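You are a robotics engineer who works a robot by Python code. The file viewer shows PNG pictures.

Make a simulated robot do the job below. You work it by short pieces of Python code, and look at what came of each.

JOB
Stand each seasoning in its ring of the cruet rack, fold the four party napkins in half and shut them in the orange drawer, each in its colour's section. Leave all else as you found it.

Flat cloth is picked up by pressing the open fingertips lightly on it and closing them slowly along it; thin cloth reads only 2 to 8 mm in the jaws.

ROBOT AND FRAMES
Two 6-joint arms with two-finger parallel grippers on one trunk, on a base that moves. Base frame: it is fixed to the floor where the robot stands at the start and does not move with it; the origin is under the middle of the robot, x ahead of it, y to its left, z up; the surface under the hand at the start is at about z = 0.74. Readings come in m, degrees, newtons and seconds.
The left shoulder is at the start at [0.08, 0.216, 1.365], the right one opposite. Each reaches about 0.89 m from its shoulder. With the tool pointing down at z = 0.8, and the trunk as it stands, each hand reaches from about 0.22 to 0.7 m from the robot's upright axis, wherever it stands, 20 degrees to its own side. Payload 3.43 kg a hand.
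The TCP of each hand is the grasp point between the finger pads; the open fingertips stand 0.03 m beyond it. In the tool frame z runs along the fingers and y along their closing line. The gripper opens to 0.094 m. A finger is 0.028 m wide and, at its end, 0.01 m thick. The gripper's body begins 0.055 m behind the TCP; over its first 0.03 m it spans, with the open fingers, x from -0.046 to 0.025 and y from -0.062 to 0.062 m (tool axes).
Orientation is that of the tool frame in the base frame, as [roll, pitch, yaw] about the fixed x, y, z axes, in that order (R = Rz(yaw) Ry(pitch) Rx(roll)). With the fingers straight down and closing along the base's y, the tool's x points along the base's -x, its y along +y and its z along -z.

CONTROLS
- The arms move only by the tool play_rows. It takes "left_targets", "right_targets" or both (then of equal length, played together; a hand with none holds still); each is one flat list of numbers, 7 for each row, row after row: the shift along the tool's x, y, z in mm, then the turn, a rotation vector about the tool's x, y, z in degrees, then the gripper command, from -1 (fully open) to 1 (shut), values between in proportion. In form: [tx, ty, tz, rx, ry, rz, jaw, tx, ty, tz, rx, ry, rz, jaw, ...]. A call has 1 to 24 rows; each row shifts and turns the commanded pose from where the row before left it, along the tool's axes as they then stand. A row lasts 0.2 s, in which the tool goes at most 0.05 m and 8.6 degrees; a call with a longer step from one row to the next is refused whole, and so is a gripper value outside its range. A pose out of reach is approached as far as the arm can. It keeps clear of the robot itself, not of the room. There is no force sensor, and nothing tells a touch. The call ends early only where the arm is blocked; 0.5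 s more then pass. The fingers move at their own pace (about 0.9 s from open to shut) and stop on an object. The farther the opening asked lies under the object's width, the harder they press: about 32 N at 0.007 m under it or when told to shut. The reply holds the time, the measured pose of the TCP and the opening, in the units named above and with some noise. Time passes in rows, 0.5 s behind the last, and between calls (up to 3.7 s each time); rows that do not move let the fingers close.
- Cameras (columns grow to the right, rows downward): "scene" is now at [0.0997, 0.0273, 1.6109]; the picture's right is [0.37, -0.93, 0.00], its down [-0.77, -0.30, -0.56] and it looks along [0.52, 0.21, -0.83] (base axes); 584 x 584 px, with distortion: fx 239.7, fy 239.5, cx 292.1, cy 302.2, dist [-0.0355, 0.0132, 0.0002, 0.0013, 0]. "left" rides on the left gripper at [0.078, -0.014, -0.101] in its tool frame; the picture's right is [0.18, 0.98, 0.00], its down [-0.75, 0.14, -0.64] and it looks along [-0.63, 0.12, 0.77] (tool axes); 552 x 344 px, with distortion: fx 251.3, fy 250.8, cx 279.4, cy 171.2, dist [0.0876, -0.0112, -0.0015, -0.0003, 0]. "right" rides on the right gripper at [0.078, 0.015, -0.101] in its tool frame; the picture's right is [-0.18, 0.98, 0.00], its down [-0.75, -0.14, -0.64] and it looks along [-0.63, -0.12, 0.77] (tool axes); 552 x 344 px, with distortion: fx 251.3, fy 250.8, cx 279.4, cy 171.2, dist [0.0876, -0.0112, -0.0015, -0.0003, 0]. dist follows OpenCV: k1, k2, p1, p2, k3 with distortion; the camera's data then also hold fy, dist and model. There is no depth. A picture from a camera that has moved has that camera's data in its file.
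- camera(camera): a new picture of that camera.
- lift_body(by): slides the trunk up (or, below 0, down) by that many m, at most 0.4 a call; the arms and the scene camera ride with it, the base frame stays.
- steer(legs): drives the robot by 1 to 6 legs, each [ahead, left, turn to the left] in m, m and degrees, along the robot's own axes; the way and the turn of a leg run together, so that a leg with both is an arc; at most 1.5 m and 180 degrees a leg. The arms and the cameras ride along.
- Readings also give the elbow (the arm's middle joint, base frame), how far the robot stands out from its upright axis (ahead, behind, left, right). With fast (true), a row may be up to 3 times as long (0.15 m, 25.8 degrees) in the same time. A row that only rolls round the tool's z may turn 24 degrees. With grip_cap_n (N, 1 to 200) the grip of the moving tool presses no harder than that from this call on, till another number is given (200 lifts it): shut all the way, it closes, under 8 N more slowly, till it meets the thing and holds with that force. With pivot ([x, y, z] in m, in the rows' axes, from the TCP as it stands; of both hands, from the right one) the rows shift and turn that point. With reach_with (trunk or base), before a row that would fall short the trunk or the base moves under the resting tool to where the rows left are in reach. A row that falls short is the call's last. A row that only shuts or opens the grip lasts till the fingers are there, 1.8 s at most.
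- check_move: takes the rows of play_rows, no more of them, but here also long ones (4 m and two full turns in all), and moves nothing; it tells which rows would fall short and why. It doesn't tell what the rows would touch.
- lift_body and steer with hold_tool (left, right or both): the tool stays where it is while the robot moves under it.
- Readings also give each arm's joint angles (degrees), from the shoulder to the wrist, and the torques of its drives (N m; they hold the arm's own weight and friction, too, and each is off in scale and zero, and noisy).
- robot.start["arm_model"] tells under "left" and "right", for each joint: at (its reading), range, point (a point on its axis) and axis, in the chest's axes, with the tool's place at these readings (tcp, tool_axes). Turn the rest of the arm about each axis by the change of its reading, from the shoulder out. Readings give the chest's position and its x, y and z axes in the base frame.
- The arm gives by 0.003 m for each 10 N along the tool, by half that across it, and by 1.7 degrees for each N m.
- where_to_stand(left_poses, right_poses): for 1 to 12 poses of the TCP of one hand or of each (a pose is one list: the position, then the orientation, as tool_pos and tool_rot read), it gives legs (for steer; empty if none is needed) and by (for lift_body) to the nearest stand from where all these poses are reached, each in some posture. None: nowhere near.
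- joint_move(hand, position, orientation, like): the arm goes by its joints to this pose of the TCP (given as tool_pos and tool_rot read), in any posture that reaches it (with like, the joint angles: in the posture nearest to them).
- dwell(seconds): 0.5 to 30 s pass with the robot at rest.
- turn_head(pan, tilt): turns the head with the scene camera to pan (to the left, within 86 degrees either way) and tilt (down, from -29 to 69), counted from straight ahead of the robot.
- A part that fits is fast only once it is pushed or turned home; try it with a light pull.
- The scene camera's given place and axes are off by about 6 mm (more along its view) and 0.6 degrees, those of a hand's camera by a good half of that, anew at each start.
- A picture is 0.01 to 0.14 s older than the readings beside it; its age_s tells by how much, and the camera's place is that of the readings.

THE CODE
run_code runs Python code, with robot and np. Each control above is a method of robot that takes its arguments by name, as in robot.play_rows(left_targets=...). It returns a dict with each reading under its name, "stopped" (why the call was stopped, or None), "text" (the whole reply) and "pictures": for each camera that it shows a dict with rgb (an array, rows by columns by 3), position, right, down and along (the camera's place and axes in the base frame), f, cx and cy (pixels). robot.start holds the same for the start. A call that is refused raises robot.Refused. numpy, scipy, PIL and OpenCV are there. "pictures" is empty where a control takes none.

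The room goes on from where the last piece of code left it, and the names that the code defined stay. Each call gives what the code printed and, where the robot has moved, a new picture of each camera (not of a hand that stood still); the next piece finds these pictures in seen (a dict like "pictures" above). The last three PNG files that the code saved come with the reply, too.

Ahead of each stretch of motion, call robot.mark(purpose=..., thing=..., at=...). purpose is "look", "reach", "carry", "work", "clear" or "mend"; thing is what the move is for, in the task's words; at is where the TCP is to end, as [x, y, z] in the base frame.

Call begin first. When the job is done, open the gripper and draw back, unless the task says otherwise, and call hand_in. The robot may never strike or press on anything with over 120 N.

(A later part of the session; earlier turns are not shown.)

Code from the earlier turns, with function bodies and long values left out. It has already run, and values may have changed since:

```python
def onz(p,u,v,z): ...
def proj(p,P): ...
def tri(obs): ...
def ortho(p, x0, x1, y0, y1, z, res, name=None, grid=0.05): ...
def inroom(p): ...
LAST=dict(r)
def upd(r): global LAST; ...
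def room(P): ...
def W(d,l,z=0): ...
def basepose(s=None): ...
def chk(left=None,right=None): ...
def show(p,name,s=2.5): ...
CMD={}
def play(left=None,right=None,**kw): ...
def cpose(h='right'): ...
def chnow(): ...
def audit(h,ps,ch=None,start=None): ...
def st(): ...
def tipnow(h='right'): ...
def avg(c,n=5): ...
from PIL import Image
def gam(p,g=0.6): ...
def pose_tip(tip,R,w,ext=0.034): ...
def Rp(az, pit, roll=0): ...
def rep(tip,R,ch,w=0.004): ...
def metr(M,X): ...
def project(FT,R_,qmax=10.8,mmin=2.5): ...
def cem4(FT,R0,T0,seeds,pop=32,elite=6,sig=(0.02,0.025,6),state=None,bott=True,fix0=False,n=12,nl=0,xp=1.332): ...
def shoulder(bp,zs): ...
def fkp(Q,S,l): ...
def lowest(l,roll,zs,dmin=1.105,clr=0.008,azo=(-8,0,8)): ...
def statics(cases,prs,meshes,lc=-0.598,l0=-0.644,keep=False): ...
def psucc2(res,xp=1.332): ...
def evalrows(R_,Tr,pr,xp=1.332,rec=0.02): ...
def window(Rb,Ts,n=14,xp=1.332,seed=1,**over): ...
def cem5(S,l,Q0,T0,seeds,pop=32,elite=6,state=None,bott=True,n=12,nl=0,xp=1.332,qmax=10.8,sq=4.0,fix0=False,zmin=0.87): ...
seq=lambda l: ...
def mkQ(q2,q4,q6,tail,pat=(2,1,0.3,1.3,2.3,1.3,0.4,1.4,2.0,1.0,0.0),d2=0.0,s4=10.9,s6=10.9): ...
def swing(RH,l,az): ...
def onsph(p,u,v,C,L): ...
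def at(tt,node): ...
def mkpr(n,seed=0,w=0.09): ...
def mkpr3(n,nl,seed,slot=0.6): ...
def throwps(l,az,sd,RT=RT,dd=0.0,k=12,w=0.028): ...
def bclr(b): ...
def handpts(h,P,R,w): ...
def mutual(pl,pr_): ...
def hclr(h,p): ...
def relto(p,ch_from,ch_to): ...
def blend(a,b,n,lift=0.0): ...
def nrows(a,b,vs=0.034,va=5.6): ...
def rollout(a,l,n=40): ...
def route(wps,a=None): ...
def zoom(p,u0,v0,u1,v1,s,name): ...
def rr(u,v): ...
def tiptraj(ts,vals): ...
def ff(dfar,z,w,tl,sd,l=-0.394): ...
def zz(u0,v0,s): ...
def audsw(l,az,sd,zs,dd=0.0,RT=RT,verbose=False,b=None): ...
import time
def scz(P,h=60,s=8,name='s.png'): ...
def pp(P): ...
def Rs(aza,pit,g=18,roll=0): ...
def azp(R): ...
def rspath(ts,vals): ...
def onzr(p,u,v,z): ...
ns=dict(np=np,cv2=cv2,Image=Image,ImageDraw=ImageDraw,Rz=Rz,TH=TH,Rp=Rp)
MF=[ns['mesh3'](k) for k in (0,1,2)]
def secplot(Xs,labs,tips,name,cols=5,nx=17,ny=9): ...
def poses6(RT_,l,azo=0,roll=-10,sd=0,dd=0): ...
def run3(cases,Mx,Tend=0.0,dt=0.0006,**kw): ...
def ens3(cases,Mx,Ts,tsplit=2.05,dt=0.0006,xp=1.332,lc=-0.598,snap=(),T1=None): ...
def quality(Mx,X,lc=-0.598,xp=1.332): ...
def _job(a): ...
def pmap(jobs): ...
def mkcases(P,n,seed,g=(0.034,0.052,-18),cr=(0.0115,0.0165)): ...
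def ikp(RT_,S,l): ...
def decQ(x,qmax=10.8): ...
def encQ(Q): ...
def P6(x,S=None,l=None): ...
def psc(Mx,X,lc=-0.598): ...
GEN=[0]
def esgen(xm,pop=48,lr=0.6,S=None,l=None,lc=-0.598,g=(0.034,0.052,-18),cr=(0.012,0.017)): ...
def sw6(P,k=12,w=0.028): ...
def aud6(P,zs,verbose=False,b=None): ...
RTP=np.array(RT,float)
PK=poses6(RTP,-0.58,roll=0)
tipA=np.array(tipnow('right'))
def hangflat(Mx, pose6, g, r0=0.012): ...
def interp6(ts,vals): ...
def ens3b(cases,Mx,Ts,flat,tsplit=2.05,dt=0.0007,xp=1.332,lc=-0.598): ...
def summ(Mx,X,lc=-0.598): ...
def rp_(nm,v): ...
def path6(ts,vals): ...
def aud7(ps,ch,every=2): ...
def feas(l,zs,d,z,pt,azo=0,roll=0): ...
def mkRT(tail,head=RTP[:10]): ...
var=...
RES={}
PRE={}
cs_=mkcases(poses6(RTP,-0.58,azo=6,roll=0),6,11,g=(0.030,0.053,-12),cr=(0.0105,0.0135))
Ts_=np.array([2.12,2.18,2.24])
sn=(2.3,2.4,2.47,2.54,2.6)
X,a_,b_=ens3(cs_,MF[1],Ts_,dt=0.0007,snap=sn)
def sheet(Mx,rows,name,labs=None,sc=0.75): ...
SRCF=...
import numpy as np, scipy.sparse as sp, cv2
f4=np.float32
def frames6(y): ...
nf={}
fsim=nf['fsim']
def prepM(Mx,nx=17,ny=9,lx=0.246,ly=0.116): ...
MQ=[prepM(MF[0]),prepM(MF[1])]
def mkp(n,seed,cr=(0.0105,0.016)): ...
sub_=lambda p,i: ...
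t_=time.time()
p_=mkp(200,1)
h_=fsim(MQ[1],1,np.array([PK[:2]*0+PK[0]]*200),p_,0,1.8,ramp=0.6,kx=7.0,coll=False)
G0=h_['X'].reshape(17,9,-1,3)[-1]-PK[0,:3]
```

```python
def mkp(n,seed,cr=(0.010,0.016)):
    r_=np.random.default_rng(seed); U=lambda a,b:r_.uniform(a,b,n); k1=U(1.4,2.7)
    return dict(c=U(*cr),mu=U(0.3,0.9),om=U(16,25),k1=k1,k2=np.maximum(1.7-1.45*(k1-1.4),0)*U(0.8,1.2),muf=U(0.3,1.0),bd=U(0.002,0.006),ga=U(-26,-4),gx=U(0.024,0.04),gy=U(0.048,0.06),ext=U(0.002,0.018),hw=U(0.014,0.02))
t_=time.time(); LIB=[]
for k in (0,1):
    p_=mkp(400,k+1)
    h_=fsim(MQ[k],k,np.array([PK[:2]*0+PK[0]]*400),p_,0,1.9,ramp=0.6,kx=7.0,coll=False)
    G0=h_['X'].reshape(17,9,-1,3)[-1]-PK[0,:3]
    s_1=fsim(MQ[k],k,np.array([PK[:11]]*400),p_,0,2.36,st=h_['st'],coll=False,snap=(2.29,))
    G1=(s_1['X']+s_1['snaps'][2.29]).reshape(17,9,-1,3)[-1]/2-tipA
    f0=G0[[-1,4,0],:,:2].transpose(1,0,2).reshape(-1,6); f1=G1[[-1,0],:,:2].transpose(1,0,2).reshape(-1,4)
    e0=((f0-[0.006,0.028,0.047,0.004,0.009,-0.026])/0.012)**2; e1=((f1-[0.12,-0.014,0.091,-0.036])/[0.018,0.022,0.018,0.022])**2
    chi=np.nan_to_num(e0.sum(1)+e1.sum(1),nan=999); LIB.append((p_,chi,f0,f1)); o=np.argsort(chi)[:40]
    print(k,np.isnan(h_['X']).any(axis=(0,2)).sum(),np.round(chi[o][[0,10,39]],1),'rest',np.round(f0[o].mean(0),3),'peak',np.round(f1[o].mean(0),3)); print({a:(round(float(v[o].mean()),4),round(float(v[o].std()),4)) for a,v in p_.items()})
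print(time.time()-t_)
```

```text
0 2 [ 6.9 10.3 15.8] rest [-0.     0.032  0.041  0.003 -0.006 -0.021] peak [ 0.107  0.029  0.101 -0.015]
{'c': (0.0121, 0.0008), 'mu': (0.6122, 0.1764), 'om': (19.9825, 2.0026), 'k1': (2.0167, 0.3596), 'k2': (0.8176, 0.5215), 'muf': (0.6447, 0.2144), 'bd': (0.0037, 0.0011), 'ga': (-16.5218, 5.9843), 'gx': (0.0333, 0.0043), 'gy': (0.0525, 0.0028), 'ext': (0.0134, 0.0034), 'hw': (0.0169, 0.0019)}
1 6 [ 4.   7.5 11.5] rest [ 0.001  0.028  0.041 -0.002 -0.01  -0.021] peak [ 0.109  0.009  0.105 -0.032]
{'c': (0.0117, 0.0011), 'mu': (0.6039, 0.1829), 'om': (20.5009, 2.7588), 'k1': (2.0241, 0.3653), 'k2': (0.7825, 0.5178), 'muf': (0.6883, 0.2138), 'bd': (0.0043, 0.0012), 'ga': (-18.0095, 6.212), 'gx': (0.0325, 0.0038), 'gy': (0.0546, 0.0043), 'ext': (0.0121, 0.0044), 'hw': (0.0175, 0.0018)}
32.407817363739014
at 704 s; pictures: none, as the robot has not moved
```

```python
SRCF=SRCF.replace("|((X[:,0]<0.85)&(X[:,2]<0.96))).any(0)","|((X[:,0]<0.85)&(X[:,2]<0.96))|((X[:,0]<1.09)&(X[:,2]<0.797))).any(0)"); exec(SRCF,nf); fsim=nf['fsim']
ENS=[]
for k in (0,1):
    p_,chi,_,_=LIB[k]; o=np.argsort(chi); keep=np.r_[o[:60],np.random.default_rng(0).choice(o[60:330],40,replace=False)]; p2=sub_(p_,keep)
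    h_=fsim(MQ[k],k,np.array([PK[:2]*0+PK[0]]*len(keep)),p2,0,1.9,ramp=0.6,kx=7.0,coll=False); ok=~np.isnan(h_['X']).any(axis=(0,2))
    ENS.append((sub_(p2,ok),h_['st'][0][:,:,ok].copy(),PK[0].copy()))
def upm(n,f):
    t=np.linspace(0,n-1,(n-1)*f+1); return np.maximum(0,1-np.abs(t[:,None]-np.arange(n)[None])).astype(np.float32)
UX,UY=upm(17,4),upm(9,4)
def farea(X):
    G=np.nan_to_num(X[...,:2]).reshape(17,9,-1,2); Pt=np.einsum('ai,ijpc->ajpc',UX,G); Pt=np.einsum('bj,ajpc->pabc',UY,Pt).reshape(G.shape[2],-1,2)
    q=np.floor(np.clip(Pt,-3,3)/0.006).astype(np.int32); key=np.sort(q[...,0]*2000+q[...,1],1); return ((np.diff(key,axis=1)!=0).sum(1)+1)*0.006**2/(0.246*0.116)/1.07
def fscore(X,lc=-0.598,xp=1.332):
    bad=np.isnan(X).any(axis=(0,2)); X=np.nan_to_num(X); a=farea(X); G=X.reshape(17,9,-1,3)
    ch_=np.minimum(np.linalg.norm(G[0,0]-G[-1,0],axis=1),np.linalg.norm(G[0,-1]-G[-1,-1],axis=1))/0.246
    out=((X[...,2]>0.745)|(np.abs(X[...,1]-lc)>0.093)|(X[...,0]>xp+0.005)).mean(0)
    e=0.7*a+0.3*np.minimum(ch_,a+0.1); p=np.interp(e,[0.3,0.5,0.65,0.8,0.9,1],[0.1,0.25,0.48,0.8,0.93,1]); p=np.where(out>0.01,0.15,p); ax=(G[-2]-G[2]).mean(0)
    return np.where(bad,0.5,p),a,X[...,1].mean(0),np.degrees(np.arctan2(ax[:,1],ax[:,0])),out
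def runE(k,idx,P,Ts,lc=-0.598,xp=1.332,E=None,tsplit=2.05,snap=()):
    p2,X0,y0=(E or ENS)[k]; p=sub_(p2,idx); n=len(idx); da=np.radians(P[:,0,3]-y0[3]); c_,s_=np.cos(da).astype(np.float32),np.sin(da).astype(np.float32)
    R0=X0[:,:,idx]-y0[:3].astype(np.float32)[None,:,None]; X=np.stack([c_*R0[:,0]-s_*R0[:,1],s_*R0[:,0]+c_*R0[:,1],R0[:,2]],1)+P[:,0,:3].T.astype(np.float32)[None]
    y=P[:,0].copy(); y[:,4:]=y0[4:]
    a=fsim(MQ[k],k,P,p,-0.6,0,st=(X,np.zeros_like(X),y,np.zeros_like(y)),kx=7.0,coll=False)
    b=fsim(MQ[k],k,P,p,0,tsplit,st=a['st'],coll=False,bott=True); nT=Ts.shape[1]; X,V,y,yd=b['st']; ii=np.repeat(np.arange(n),nT); p3=sub_(p,ii)
    c=fsim(MQ[k],k,P[ii],p3,b['t'],Ts.max()+0.72,st=(X[:,:,ii],V[:,:,ii],y[ii],yd[ii]),trel=Ts.ravel()+2/p3['om'],lc=lc,xp=xp,xb=xp-0.302,snap=snap)
    return c['X'],b['hit'],c
def dec2(x,qmax=10.6,SH=(0.386,-0.1407)):
    Q=x[:42].reshape(14,3).copy(); l0,sd,azo,ro,zs=x[42:47]; lim=np.array([9.5,qmax,qmax]); Q[0]=np.clip(Q[0],[-8,51,-112],[120,144,-12])
    for i in range(1,14): Q[i]=np.clip(np.clip(Q[i],Q[i-1]-lim,Q[i-1]+lim),[-8,51,-112],[120,144,-12])
    S=np.array([SH[0],SH[1],zs]); l=np.full(14,l0)
    for _ in range(3): R_,ze,az=fkp(Q,S,l); l=l0+(R_[:,0]-1.11)*np.tan(np.radians(sd))
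    P=np.c_[R_[:,0],l,R_[:,1],az+azo,R_[:,2],np.full(14,ro)]
    pen=np.maximum(0.875-ze,0).sum()*10+np.maximum(0.90-R_[:,1],0).sum()*5+np.maximum(np.linalg.norm(np.diff(P[:,:3],axis=0),axis=1)-0.14,0).sum()*5+max(abs(azo)-10,0)*0.02
    return P,pen,Q
xb0=np.r_[ikp(np.array(RTP[:14]),np.array([0.386,-0.1407,1.058]),-0.58).ravel(),-0.58,0,5,-2,1.058]; xb0[:42]=dec2(xb0)[2].ravel()
sg2=np.r_[np.tile([1.0,2.2,2.8],14),0.006,3.0,3.0,5.0,0.008]
def evalx(x,seed=0,Ts=(2.10,2.15,2.20,2.25,2.30),lc=-0.598,E=None,dec=None):
    P=(dec or dec2)(x)[0]; o=[]
    for k in (0,1):
        n=len((E or ENS)[k][0]['c']); X,hit,_=runE(k,np.arange(n),np.tile(P,(n,1,1)),np.tile(Ts,(n,1)),lc=lc,E=E); o.append(np.stack(fscore(X,lc),1).reshape(n,len(Ts),5))
    o=np.concatenate(o); print('p',np.round(o[...,0].mean(0),2),'area',np.round(o[...,1].mean(0),2),'l %.3f+-%.3f yaw %.1f out %.2f hit %.3f'%(o[...,2].mean(),o[...,2].std(),np.median(o[...,3]),(o[...,4]>0.01).mean(),hit.mean())); return o
t_=time.time(); o0=evalx(xb0); print(time.time()-t_)
GEN[0]=0; MOM=[np.zeros(47)]
def es2(x,pairs=96,lr=1.0,lc=-0.598,E=None,dec=None,sg=None):
    dec=dec or dec2; sg=sg2 if sg is None else sg
    k=GEN[0]%2; GEN[0]+=1; r_=np.random.default_rng(GEN[0]); eps=r_.standard_normal((pairs,len(x))); 
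    e3=eps[:,:42].reshape(pairs,14,3); e3[:]=0.75*e3+0.45*r_.standard_normal((pairs,1,3))+0.35*(np.roll(e3,1,1)+np.roll(e3,-1,1))
    eps=np.vstack([eps,-eps]); D=[dec(x+sg*e) for e in eps]; idx=np.tile(r_.integers(0,len((E or ENS)[k][0]['c']),pairs),2); Ts=np.tile(np.array([2.08,2.15,2.22])+r_.uniform(0,0.07,(pairs,1)),(2,1))
    X,hit,_=runE(k,idx,np.array([d[0] for d in D]),Ts,lc=lc,E=E); f=fscore(X,lc)[0].reshape(-1,3).mean(1)-np.array([d[1] for d in D])-np.nan_to_num(hit)*0.5
    gr=((f[:pairs]-f[pairs:])[:,None]/2*eps[:pairs]).mean(0); MOM[0]=0.6*MOM[0]+0.4*gr; xn=x+lr*sg*MOM[0]*12
    Qc=dec(xn)[2].ravel(); xn[:42]=np.clip(xn[:42],Qc-1.5,Qc+1.5); print('%.2f'%f.mean(),end=' '); return xn
xm=xb0.copy()
while time.time()-t_<250: xm=es2(xm)
print(GEN); print(np.round(dec2(xm)[0],3).tolist(),xm[42:])
```

```text
p [0.68 0.64 0.67 0.69 0.44] area [0.77 0.76 0.78 0.77 0.66] l -0.578+-0.010 yaw -1.9 out 0.04 hit 0.000
26.718291521072388
0.59 0.60 0.60 0.64 0.61 0.67 0.62 0.64 [8]
[[1.028, -0.57, 1.102, -29.416, 32.374, -0.673], [1.06, -0.574, 1.099, -28.348, 32.749, -0.673], [1.092, -0.577, 1.095, -27.346, 30.098, -0.673], [1.072, -0.575, 1.139, -27.952, 26.802, -0.673], [1.031, -0.57, 1.168, -29.292, 26.249, -0.673], [1.047, -0.572, 1.198, -28.769, 21.711, -0.673], [1.094, -0.577, 1.136, -27.31, 23.012, -0.673], [1.057, -0.573, 1.166, -28.447, 22.12, -0.673], [1.014, -0.568, 1.161, -29.894, 25.683, -0.673], [1.047, -0.572, 1.183, -28.763, 21.964, -0.673], [1.097, -0.578, 1.069, -27.221, 26.944, -0.673], [1.114, -0.58, 1.067, -26.727, 24.613, -0.673], [1.102, -0.578, 0.955, -27.067, 34.38, -0.673], [1.089, -0.577, 0.939, -27.46, 38.265, -0.673]] [-0.57929906 -6.44042592  4.37475552 -0.67347612  1.05853108]
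at 704 s; pictures: none, as the robot has not moved
```

```python
t_=time.time()
while time.time()-t_<540: xm=es2(xm,lr=1.2)
print(GEN); print(np.round(dec2(xm)[0][:,[0,2,4]],3).tolist(),xm[42:])
```

```text
0.67 0.66 0.66 0.65 0.68 0.70 0.67 0.69 0.69 0.65 0.69 0.66 0.70 0.68 0.69 0.67 0.70 0.69 0.69 0.68 0.72 0.70 0.69 0.71 [32]
[[1.022, 1.129, 31.507], [1.055, 1.128, 31.463], [1.092, 1.128, 28.214], [1.077, 1.179, 22.633], [1.036, 1.193, 23.952], [1.036, 1.243, 18.107], [1.084, 1.197, 18.679], [1.047, 1.208, 20.06], [1.021, 1.15, 29.501], [1.057, 1.146, 29.078], [1.097, 1.051, 32.498], [1.117, 1.098, 22.766], [1.105, 0.976, 33.456], [1.087, 0.967, 37.518]] [ -0.57639122 -10.13056845   2.83140165  -5.41713971   1.07156802]
at 704 s; pictures: none, as the robot has not moved
```

```python
t_=time.time(); HX=[]
while time.time()-t_<560: xm=es2(xm,lr=1.2); HX.append(xm.copy())
print(GEN); print(np.round(dec2(xm)[0][:,[0,2,4]],3).tolist(),xm[42:]); o1=evalx(np.mean(HX[-6:],0))
```

```text
0.69 0.69 0.71 0.71 0.71 0.72 0.71 0.68 0.71 0.64 0.69 0.71 0.71 0.66 0.71 0.67 0.68 0.70 0.70 0.72 0.70 0.72 0.69 0.70 0.70 [57]
[[1.015, 1.108, 34.9], [1.054, 1.117, 32.177], [1.091, 1.115, 29.017], [1.073, 1.178, 21.638], [1.031, 1.193, 22.833], [1.037, 1.233, 18.351], [1.082, 1.186, 20.018], [1.053, 1.176, 24.124], [1.017, 1.137, 30.765], [1.054, 1.144, 29.116], [1.095, 1.049, 32.502], [1.117, 1.098, 21.938], [1.105, 0.974, 33.466], [1.078, 0.948, 41.102]] [ -0.57760853 -10.895157     5.37110971  -9.80404059   1.06348391]
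p [0.75 0.7  0.75 0.79 0.61] area [0.81 0.8  0.83 0.85 0.75] l -0.595+-0.010 yaw -10.5 out 0.03 hit 0.004
at 704 s; pictures: none, as the robot has not moved
```

```python
xbest=np.mean(HX[-12:],0); print(xbest[42:]); t_=time.time()
for l0,sd,azo,ro in [(-0.578,-10,5,-9),(-0.58,-4,5,-9),(-0.58,-4,8,-3),(-0.58,0,6,-6),(-0.572,-6,6,-6)]:
    x=xbest.copy(); x[42:46]=(l0,sd,azo,ro); print((l0,sd,azo,ro),end=' '); evalx(x,Ts=(2.10,2.16,2.22,2.28))
print(time.time()-t_)
```

```text
[ -0.5774228  -10.69843315   4.85042467  -9.86363505   1.06482986]
(-0.578, -10, 5, -9) p [0.76 0.69 0.74 0.75] area [0.82 0.8  0.83 0.82] l -0.595+-0.009 yaw -9.6 out 0.03 hit 0.008
(-0.58, -4, 5, -9) p [0.73 0.63 0.71 0.74] area [0.8  0.78 0.81 0.82] l -0.587+-0.009 yaw -5.8 out 0.06 hit 0.011
(-0.58, -4, 8, -3) p [0.74 0.64 0.71 0.75] area [0.81 0.77 0.82 0.82] l -0.587+-0.009 yaw -3.7 out 0.05 hit 0.011
(-0.58, 0, 6, -6) p [0.68 0.58 0.64 0.74] area [0.78 0.75 0.79 0.81] l -0.581+-0.010 yaw -2.9 out 0.08 hit 0.012
(-0.572, -6, 6, -6) p [0.71 0.63 0.69 0.76] area [0.79 0.76 0.8  0.82] l -0.583+-0.009 yaw -5.9 out 0.04 hit 0.007
182.28183507919312
at 704 s; pictures: none, as the robot has not moved
```

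```python
xp_=xbest.copy(); xp_[42:47]=(-0.574,-4,8,-4,1.064)
PN=dec2(xp_)[0]; PN=np.vstack([PN,[1.062,-0.571,1.0,PN[13,3],41,-4],[1.05,-0.57,1.06,PN[13,3],40,-4]]); print(np.round(PN,3).tolist())
aud6(PN,1.064,verbose=True)
sw=sw6(PN); print(np.round([np.linalg.norm(sw[i+1][0]-sw[i][0]) for i in range(15)],3))
```

```text
[[1.013, -0.567, 1.107, -26.212, 34.815, -4.0], [1.053, -0.57, 1.111, -24.762, 33.02, -4.0], [1.092, -0.573, 1.114, -23.48, 29.258, -4.0], [1.072, -0.571, 1.177, -24.104, 21.853, -4.0], [1.027, -0.568, 1.189, -25.693, 23.605, -4.0], [1.032, -0.569, 1.234, -25.504, 18.517, -4.0], [1.081, -0.572, 1.189, -23.828, 19.918, -4.0], [1.048, -0.57, 1.178, -24.947, 24.227, -4.0], [1.012, -0.567, 1.134, -26.28, 31.554, -4.0], [1.051, -0.57, 1.139, -24.853, 30.203, -4.0], [1.094, -0.573, 1.044, -23.409, 33.621, -4.0], [1.117, -0.575, 1.095, -22.671, 23.037, -4.0], [1.105, -0.574, 0.971, -23.04, 33.948, -4.0], [1.081, -0.572, 0.945, -23.837, 40.824, -4.0], [1.062, -0.571, 1.0, -23.837, 41.0, -4.0], [1.05, -0.57, 1.06, -23.837, 40.0, -4.0]]
l -0.575 zs 1.064: margin 2.8@11 steps [10.6 10.5  8.2 10.6  4.1 10.6  9.6 10.5 10.6 10.5 10.2  7.6  7.9  7.7
  4.9] arm 0.074 purple hand 0.089 orange
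[[  75.2   73.6    0.    72.7    8.8  -91.5  -99.9]
 [  73.6   77.5    0.    62.1    9.   -83.1 -100.9]
 [  72.3   80.5    0.    52.2    9.7  -72.6 -102.2]
 [  73.3   80.6    0.    60.4   10.6  -73.5 -101.2]
 [  75.    78.5    0.    71.    10.2  -83.7  -99.6]
 [  74.9   82.     0.    68.5   10.8  -79.6  -99.6]
 [  73.    81.9    0.    58.    10.9  -70.5 -101.5]
 [  74.1   79.5    0.    65.8   10.2  -80.1 -100.3]
 [  75.4   74.9    0.    73.7    9.3  -90.6  -99.7]
 [  73.8   78.8    0.    63.1    9.4  -82.7 -100.7]
 [  72.1   75.3    0.    52.6    9.1  -72.2 -102.7]
 [  71.6   77.1    0.    51.1   11.2  -62.  -103.5]
 [  71.7   69.5    0.    51.2    9.5  -65.4 -103.8]
 [  72.3   67.9    0.    54.     8.1  -73.3 -103.1]
 [  73.1   71.     0.    58.4    8.5  -81.  -102.7]
 [  73.8   75.9    0.    59.3    9.   -85.8 -102.3]]
[23.5 13.8  3.9 12.1 22.7 20.2  9.7 17.5 24.4 14.8  4.3  2.8  2.9  5.7
 10.1 11. ]
[0.039 0.037 0.063 0.047 0.042 0.066 0.033 0.053 0.039 0.103 0.05  0.119
 0.033 0.058 0.061]
at 704 s; pictures: none, as the robot has not moved
```

```python
a=cpose('right')+(1.0,); ps=blend(a,sw[0],3)
robot.mark(purpose='carry',thing='pink napkin',at=[float(x) for x in sw[0][0]])
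r=play(right=ps); print(r['bad'],st())
r=robot.lift_body(by=float(1.062-chnow()[0][2]),hold_tool='right'); CMD.clear(); upd(r); print(r['stopped'],st(),chnow()[0],tipnow('right'),basepose())
r=robot.dwell(seconds=1.5); upd(r)
aud6(PN,None); print(chk(right=sw[1:])[:600])
pr=avg('right',2); show(gam(pr,0.7),'r.png')
```

```text
False l z 1.0255 w 0.0219 tq [13.43  5.09  0.91] | r z 1.1238 w 0.0062 tq [23.66  6.16  1.05]
None l z 0.8478 w 0.0219 tq [13.69  5.24  0.88] | r z 1.1242 w 0.0062 tq [26.52  4.95  1.12] [0.1741 0.0817 1.0617] [ 1.0125 -0.5672  1.1072] [ 1.924e-01 -2.200e-02  3.820e+01]
l -0.575 zs None: margin 1.5@11 steps [10.7 10.6  8.4 10.8  4.1 10.7  9.6 10.6 10.7 10.6 10.2  7.6  7.9  7.7
  4.9] arm 0.075 purple hand 0.089 orange
every row is in reach
at 709 s; pictures: scene, right, left, r.png
```

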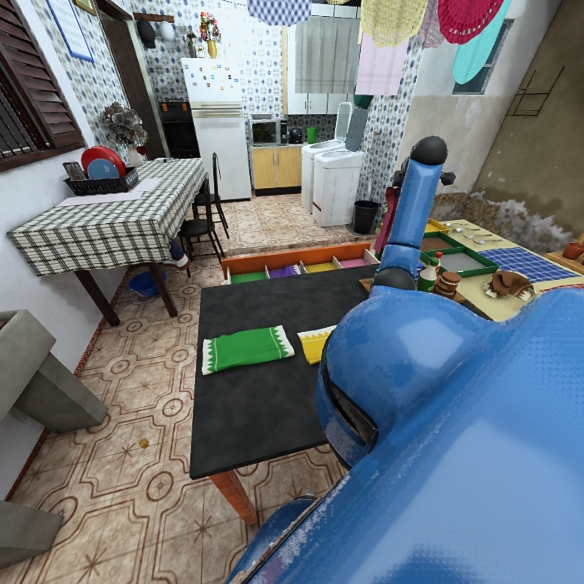

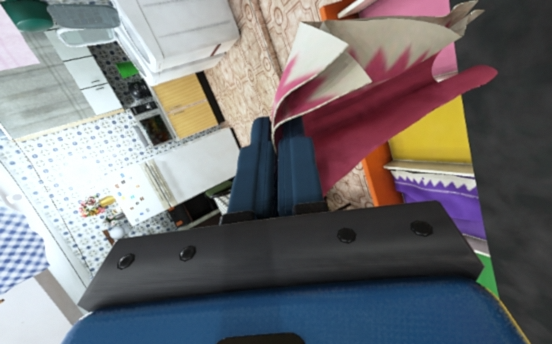

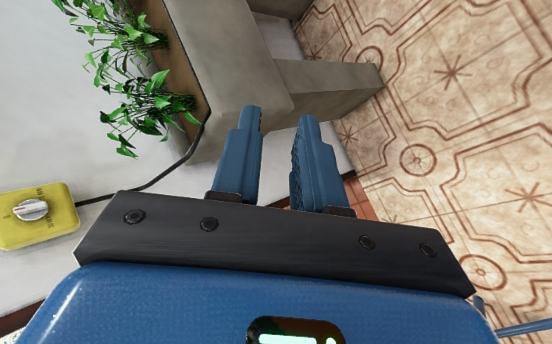

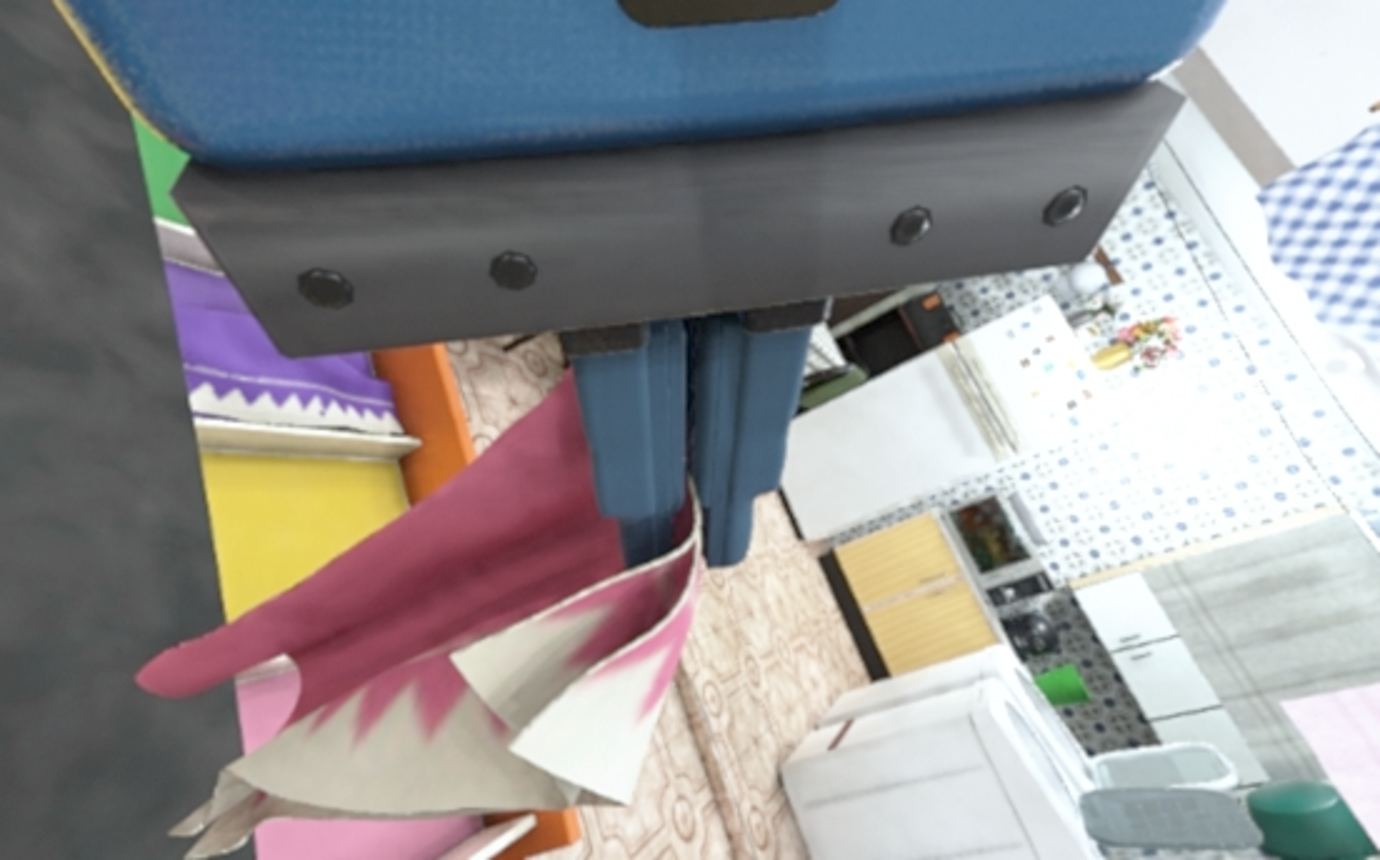

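```python
robot.mark(purpose='carry',thing='pink napkin',at=[float(x) for x in sw[12][0]])
t0_=LAST['t']; r=play(right=sw[1:],fast=True); print(r['bad'],LAST['t']-t0_,st(),tipnow('right'))
pr=avg('right',3); sc_=avg('scene',5); show(gam(pr,0.7),'r.png'); print(scz((1.2,-0.58,0.72),h=50,s=9))
```

```text
False 3.7999999999999545 l z 0.8481 w 0.0219 tq [12.99  5.23  0.96] | r z 1.0780 w 0.0000 tq [26.7   5.96  1.1 ] [ 1.0493 -0.5714  1.0586]
(307, 214)
at 713 s; pictures: scene, right, r.png, s.png
```

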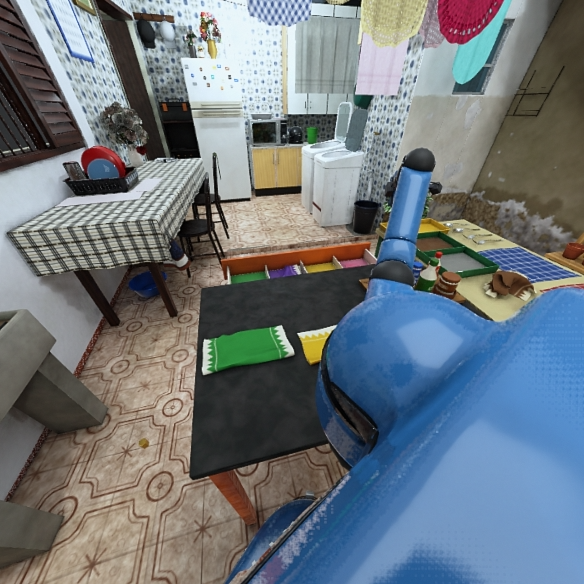

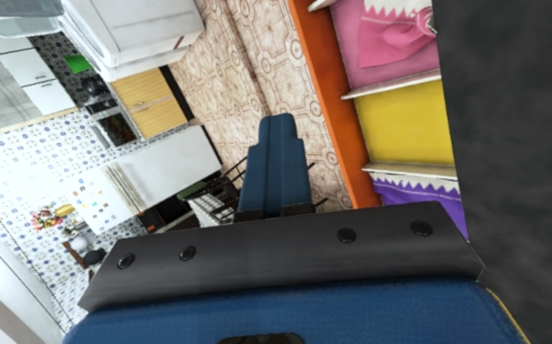

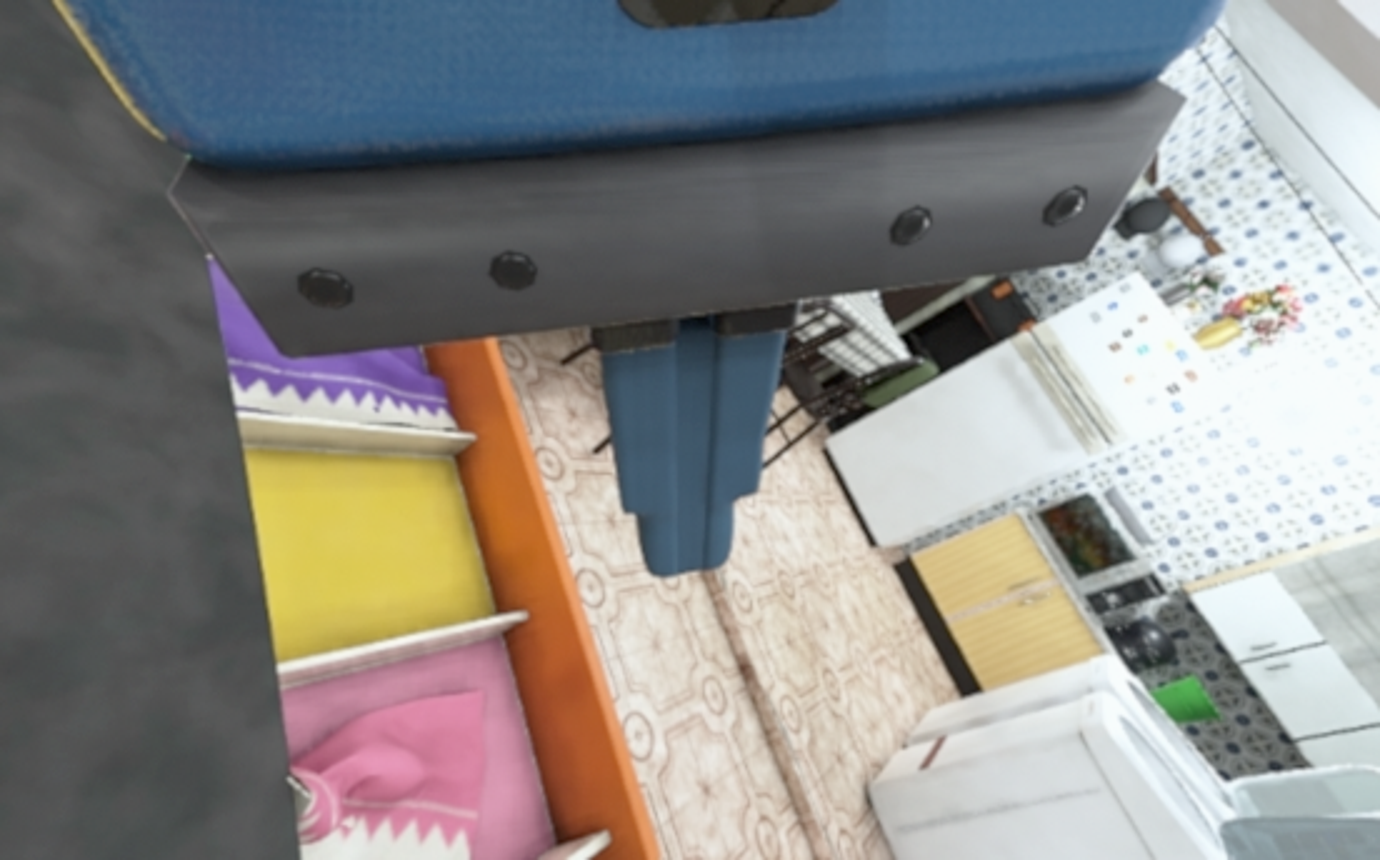

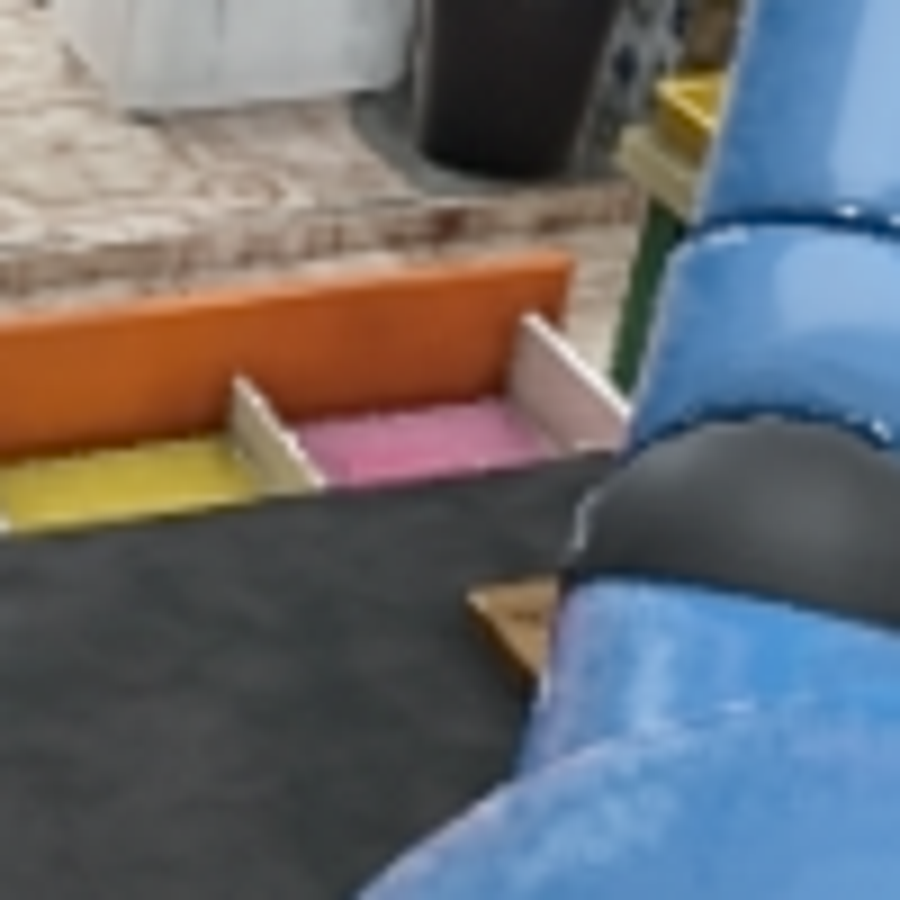

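```python
pr=avg('right',8); PINK=pr
ortho(inroom(gam(pr,0.8)),1.08,1.36,-0.72,-0.44,0.674,0.0003,'o.png',grid=0.02)
zoom(gam(pr,0.8),240,640,560,860,8,'r.png'); print(room(pr['position']))
```

```text
[ 0.918  -0.6017  1.1377]
at 713 s; pictures: o.png, r.png
```

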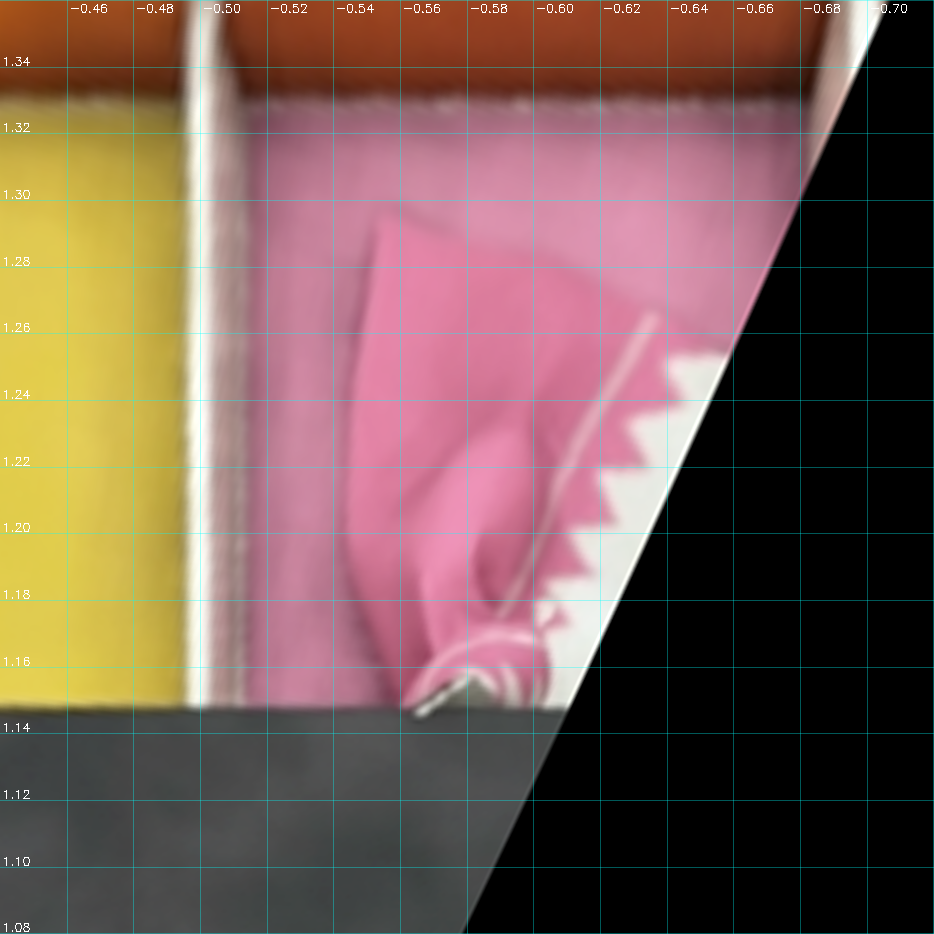

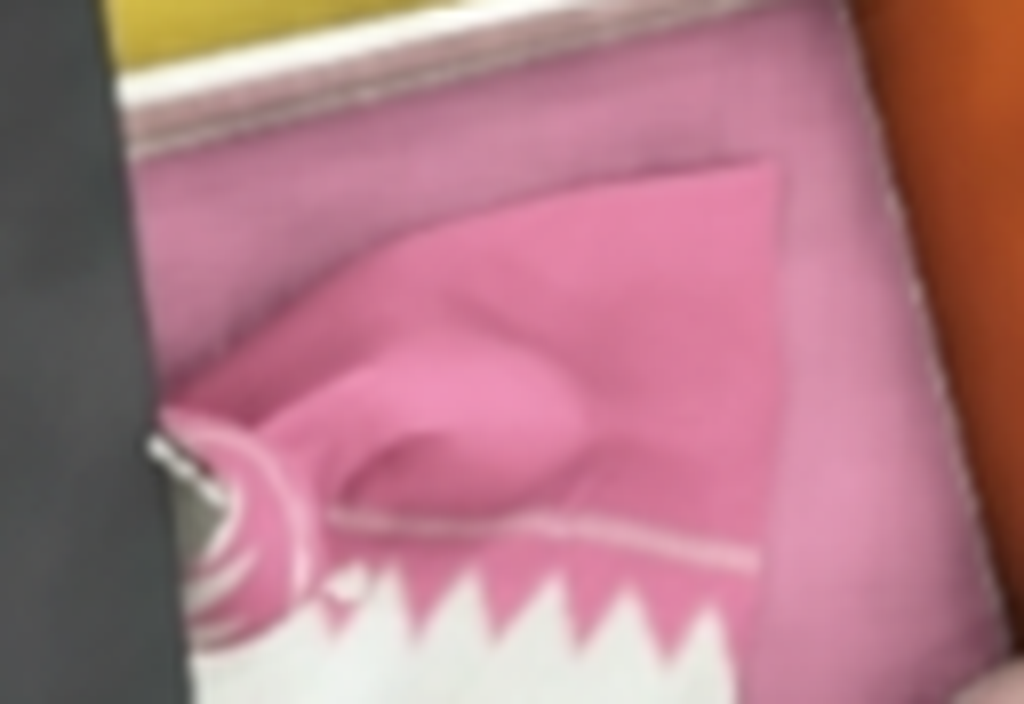

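```python
ch=chnow(); tgt_=W(1.12,-0.59,0.74)
def campose(P,R):
    return P+R@np.array([0.078,0.015,-0.101]),R@np.array([[-0.18,0.98,0.0],[-0.75,-0.14,-0.64],[-0.63,-0.12,0.77]]).T
for tip_,az,pt,ro in [((1.15,-0.36,1.0),-45,20,-90),((1.14,-0.38,1.0),-50,25,-90),((1.13,-0.40,0.98),-55,25,-90),((1.12,-0.40,1.0),-60,25,-90),((1.15,-0.38,0.98),-40,25,-120),((1.16,-0.38,0.98),-30,30,-140),((1.13,-0.42,0.97),-55,25,-80)]:
    R=Rp(az,pt,ro); P=W(*tip_)-0.03*R[:,2]; C,A_=campose(P,R); v=A_.T@(tgt_-C)
    print(tip_,az,pt,ro,rep(tip_,R,ch),'cam',np.round(room(C),2),'px',np.round([279+251*v[0]/v[2],171+251*v[1]/v[2]]))
```

```text
(1.15, -0.36, 1.0) -45 20 -90 m 18.0 arm 0.073 table hand 0.170 table q [  44.   61.    0.   66.  -40.  -68. -147.] cam [ 1.07 -0.3   1.12] px [406. 145.]
(1.14, -0.38, 1.0) -50 25 -90 m 13.5 arm 0.095 table hand 0.180 table q [  45.   65.    0.   62.  -40.  -74. -145.] cam [ 1.07 -0.32  1.13] px [383. 130.]
(1.13, -0.4, 0.98) -55 25 -90 m 11.5 arm 0.090 table hand 0.160 table q [  46.   64.    0.   60.  -44.  -74. -140.] cam [ 1.07 -0.34  1.11] px [364. 125.]
(1.12, -0.4, 1.0) -60 25 -90 m  9.3 arm 0.107 table hand 0.180 table q [  45.   67.    0.   58.  -48.  -78. -137.] cam [ 1.06 -0.33  1.13] px [348. 127.]
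(1.15, -0.38, 0.98) -40 25 -120 m -3.5 arm 0.071 table hand 0.160 table q [ 48.  60.   0.  67. -29. -69. 176.] cam [ 1.1 -0.3  1.1] px [341. 179.]
(1.16, -0.38, 0.98) -30 30 -140 m 16.8 arm 0.086 table hand 0.166 table q [ 51.  63.   0.  65. -16. -70. 144.] cam [ 1.11 -0.3   1.1 ] px [303. 204.]
(1.13, -0.42, 0.97) -55 25 -80 m 10.3 arm 0.088 table hand 0.148 table q [  48.   63.    0.   59.  -43.  -72. -130.] cam [ 1.06 -0.36  1.09] px [377. 117.]
at 713 s; pictures: none, as the robot has not moved
```

```python
a=cpose('right')+(1.0,); b=pose_tip((1.14,-0.38,1.0),Rp(-50,25,-90),0,0.03)
n=max(nrows(a,b),12) if False else 16
ps=blend(a,b,n); audit('right',ps); aud7(ps,chnow())
robot.mark(purpose='look',thing='pink napkin',at=[float(x) for x in b[0]])
r=play(right=ps); print(r['bad'],st())
pr=avg('right',8); PINK2=pr; show(gam(pr,0.8),'r.png')
uv=proj(pr,W(1.15,-0.59,0.72)[None])[0]; u0,v0=int(uv[0])-70,max(int(uv[1])-55,0); print(u0,v0)
Image.fromarray(gam(pr,0.8)['rgb']).crop((u0,v0,u0+140,v0+110)).resize((1120,880),Image.LANCZOS).save('l.png')
```

```text
right 16 rows; step 0.018 m 5.9 deg; margin (10.8, 'q4', 0) end q [  45.   65.    0.   62.  -40.  -74. -145.]
margin 10.8 arm 0.095 table hand 0.174 green maxdq 3.9
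False l z 0.8480 w 0.0219 tq [12.96  5.36  0.94] | r z 1.0134 w 0.0000 tq [25.68  6.41  1.03]
298 73
at 717 s; pictures: scene, right, r.png, l.png
```

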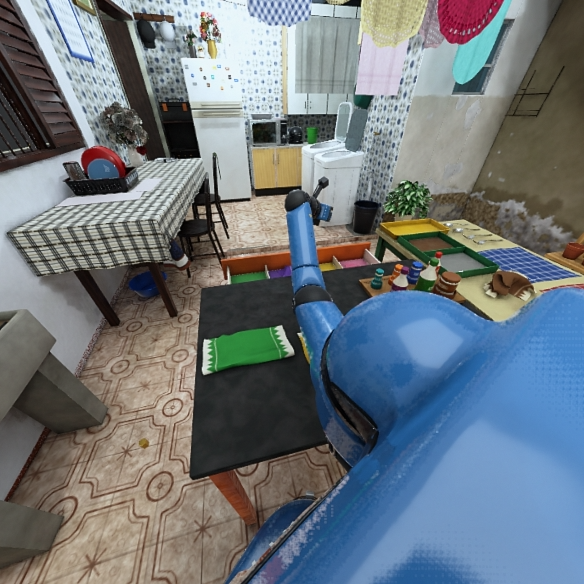

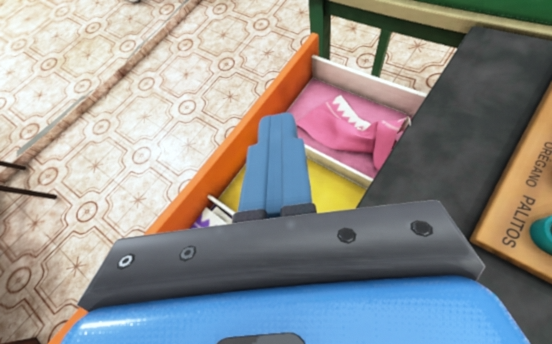

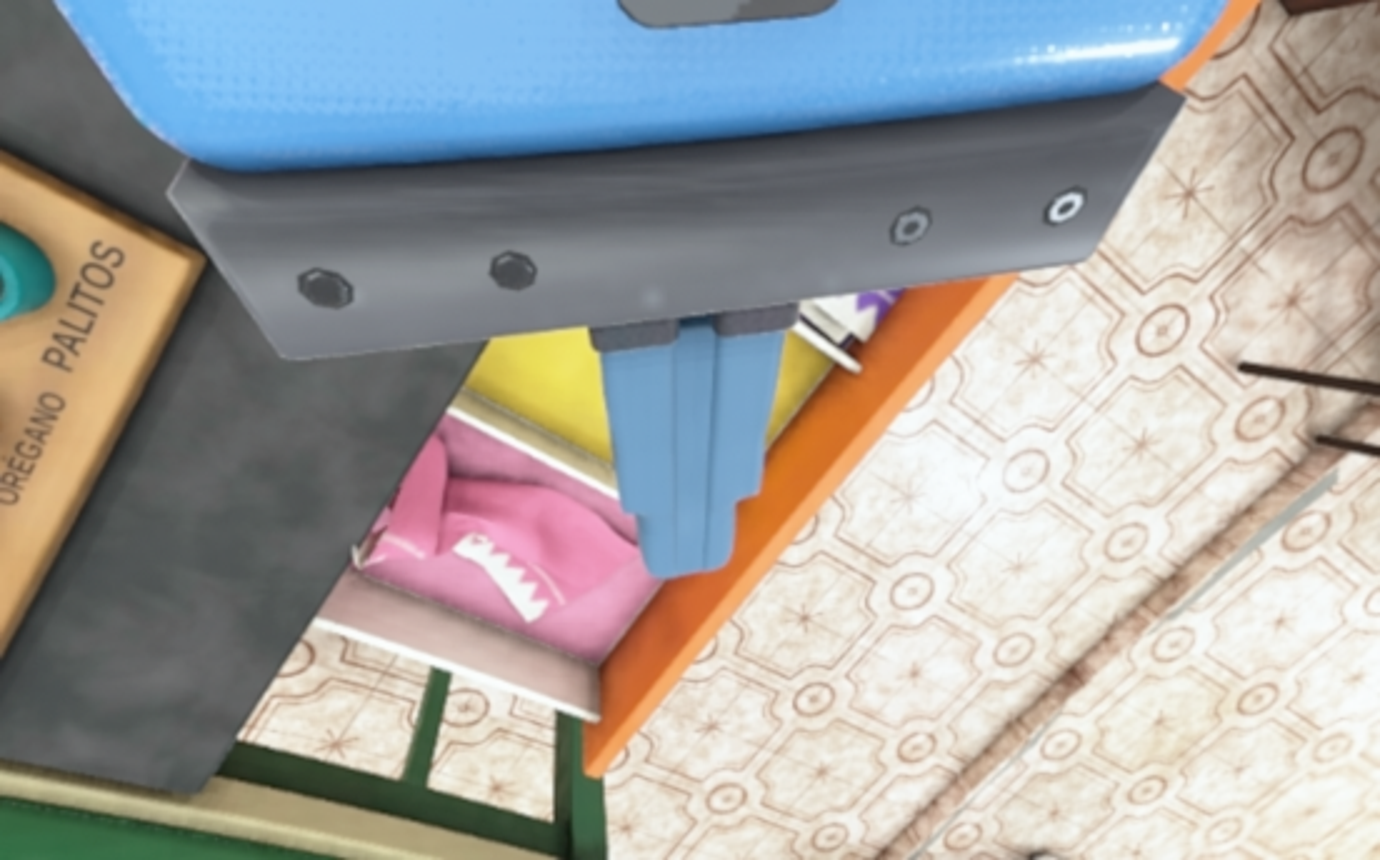

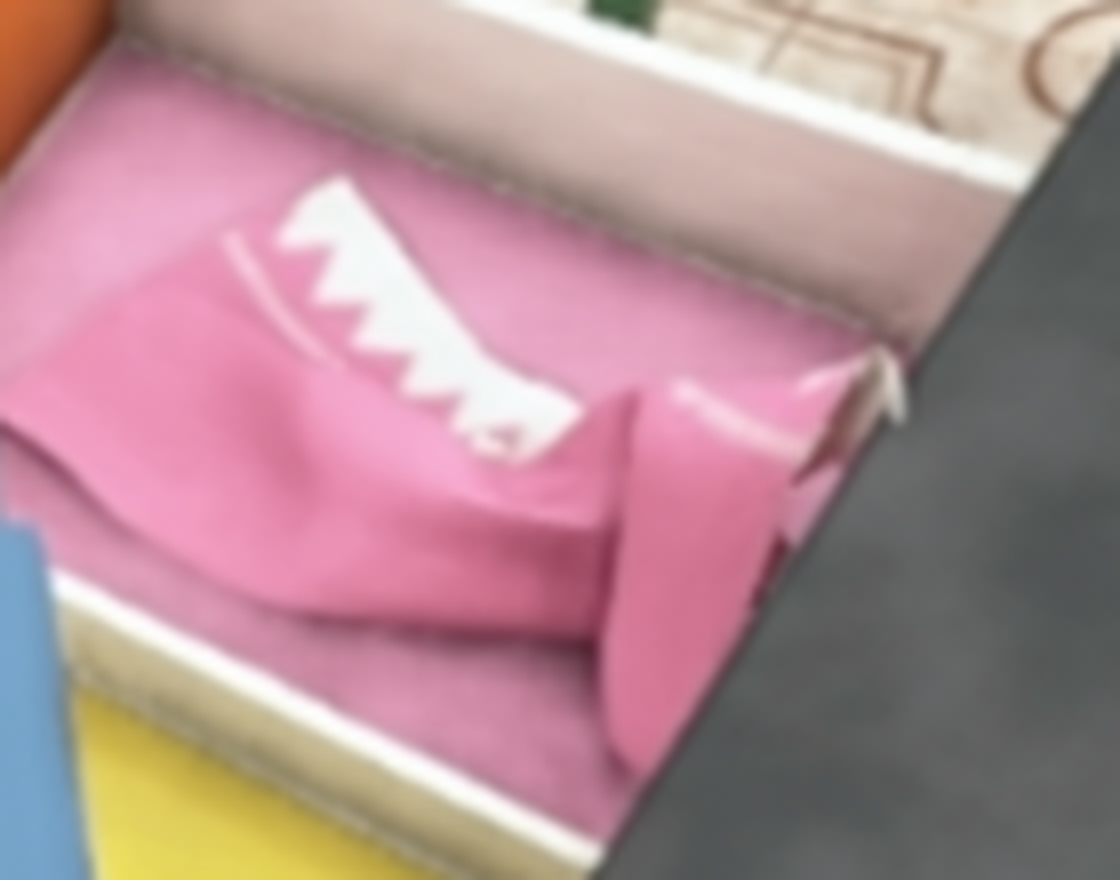

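```python
z1=zz(240,640,8); z2=lambda u,v:(298+(u+0.5)/8-0.5,73+(v+0.5)/8-0.5)
for nm,a,b in [('corner tip',(152,440),(900,418)),('top bend',(228,503),(880,352)),('line top',(175,412),(800,455)),('line end far',(757,560),(230,235)),('far fold corner',(778,163),(0,410))]:
    X_,e_=tri([(PINK,*z1(*a)),(PINK2,*z2(*b))]); print(nm,np.round(room(X_),3),e_)
for nm,uv,z_ in [('fold bottom',(630,770),0.676),('kink',(600,645),0.676),('open far',(345,178),0.676),('open kink',(580,408),0.678)]: print(nm,np.round(room(onz(PINK2,*z2(*uv),z_)),3))
ortho(inroom(gam(PINK2,0.8)),1.06,1.36,-0.72,-0.44,0.676,0.0003,'o.png',grid=0.02)
```

```text
corner tip [ 1.089 -0.575  0.791] [array([-0.9, -0. ]), array([0.3, 0.5])]
top bend [ 1.098 -0.586  0.791] [array([-0.9, -0. ]), array([0.3, 0.6])]
line top [ 1.101 -0.571  0.775] [array([-1.2, -0. ]), array([0.4, 0.7])]
line end far [ 1.264 -0.636  0.678] [array([-0.7,  0. ]), array([0.2, 0.5])]
far fold corner [ 1.286 -0.556  0.686] [array([0.2, 0. ]), array([-0.1, -0.2])]
fold bottom [ 1.104 -0.546  0.676]
kink [ 1.125 -0.573  0.676]
open far [ 1.249 -0.668  0.676]
open kink [ 1.16  -0.629  0.678]
at 717 s; pictures: o.png
```

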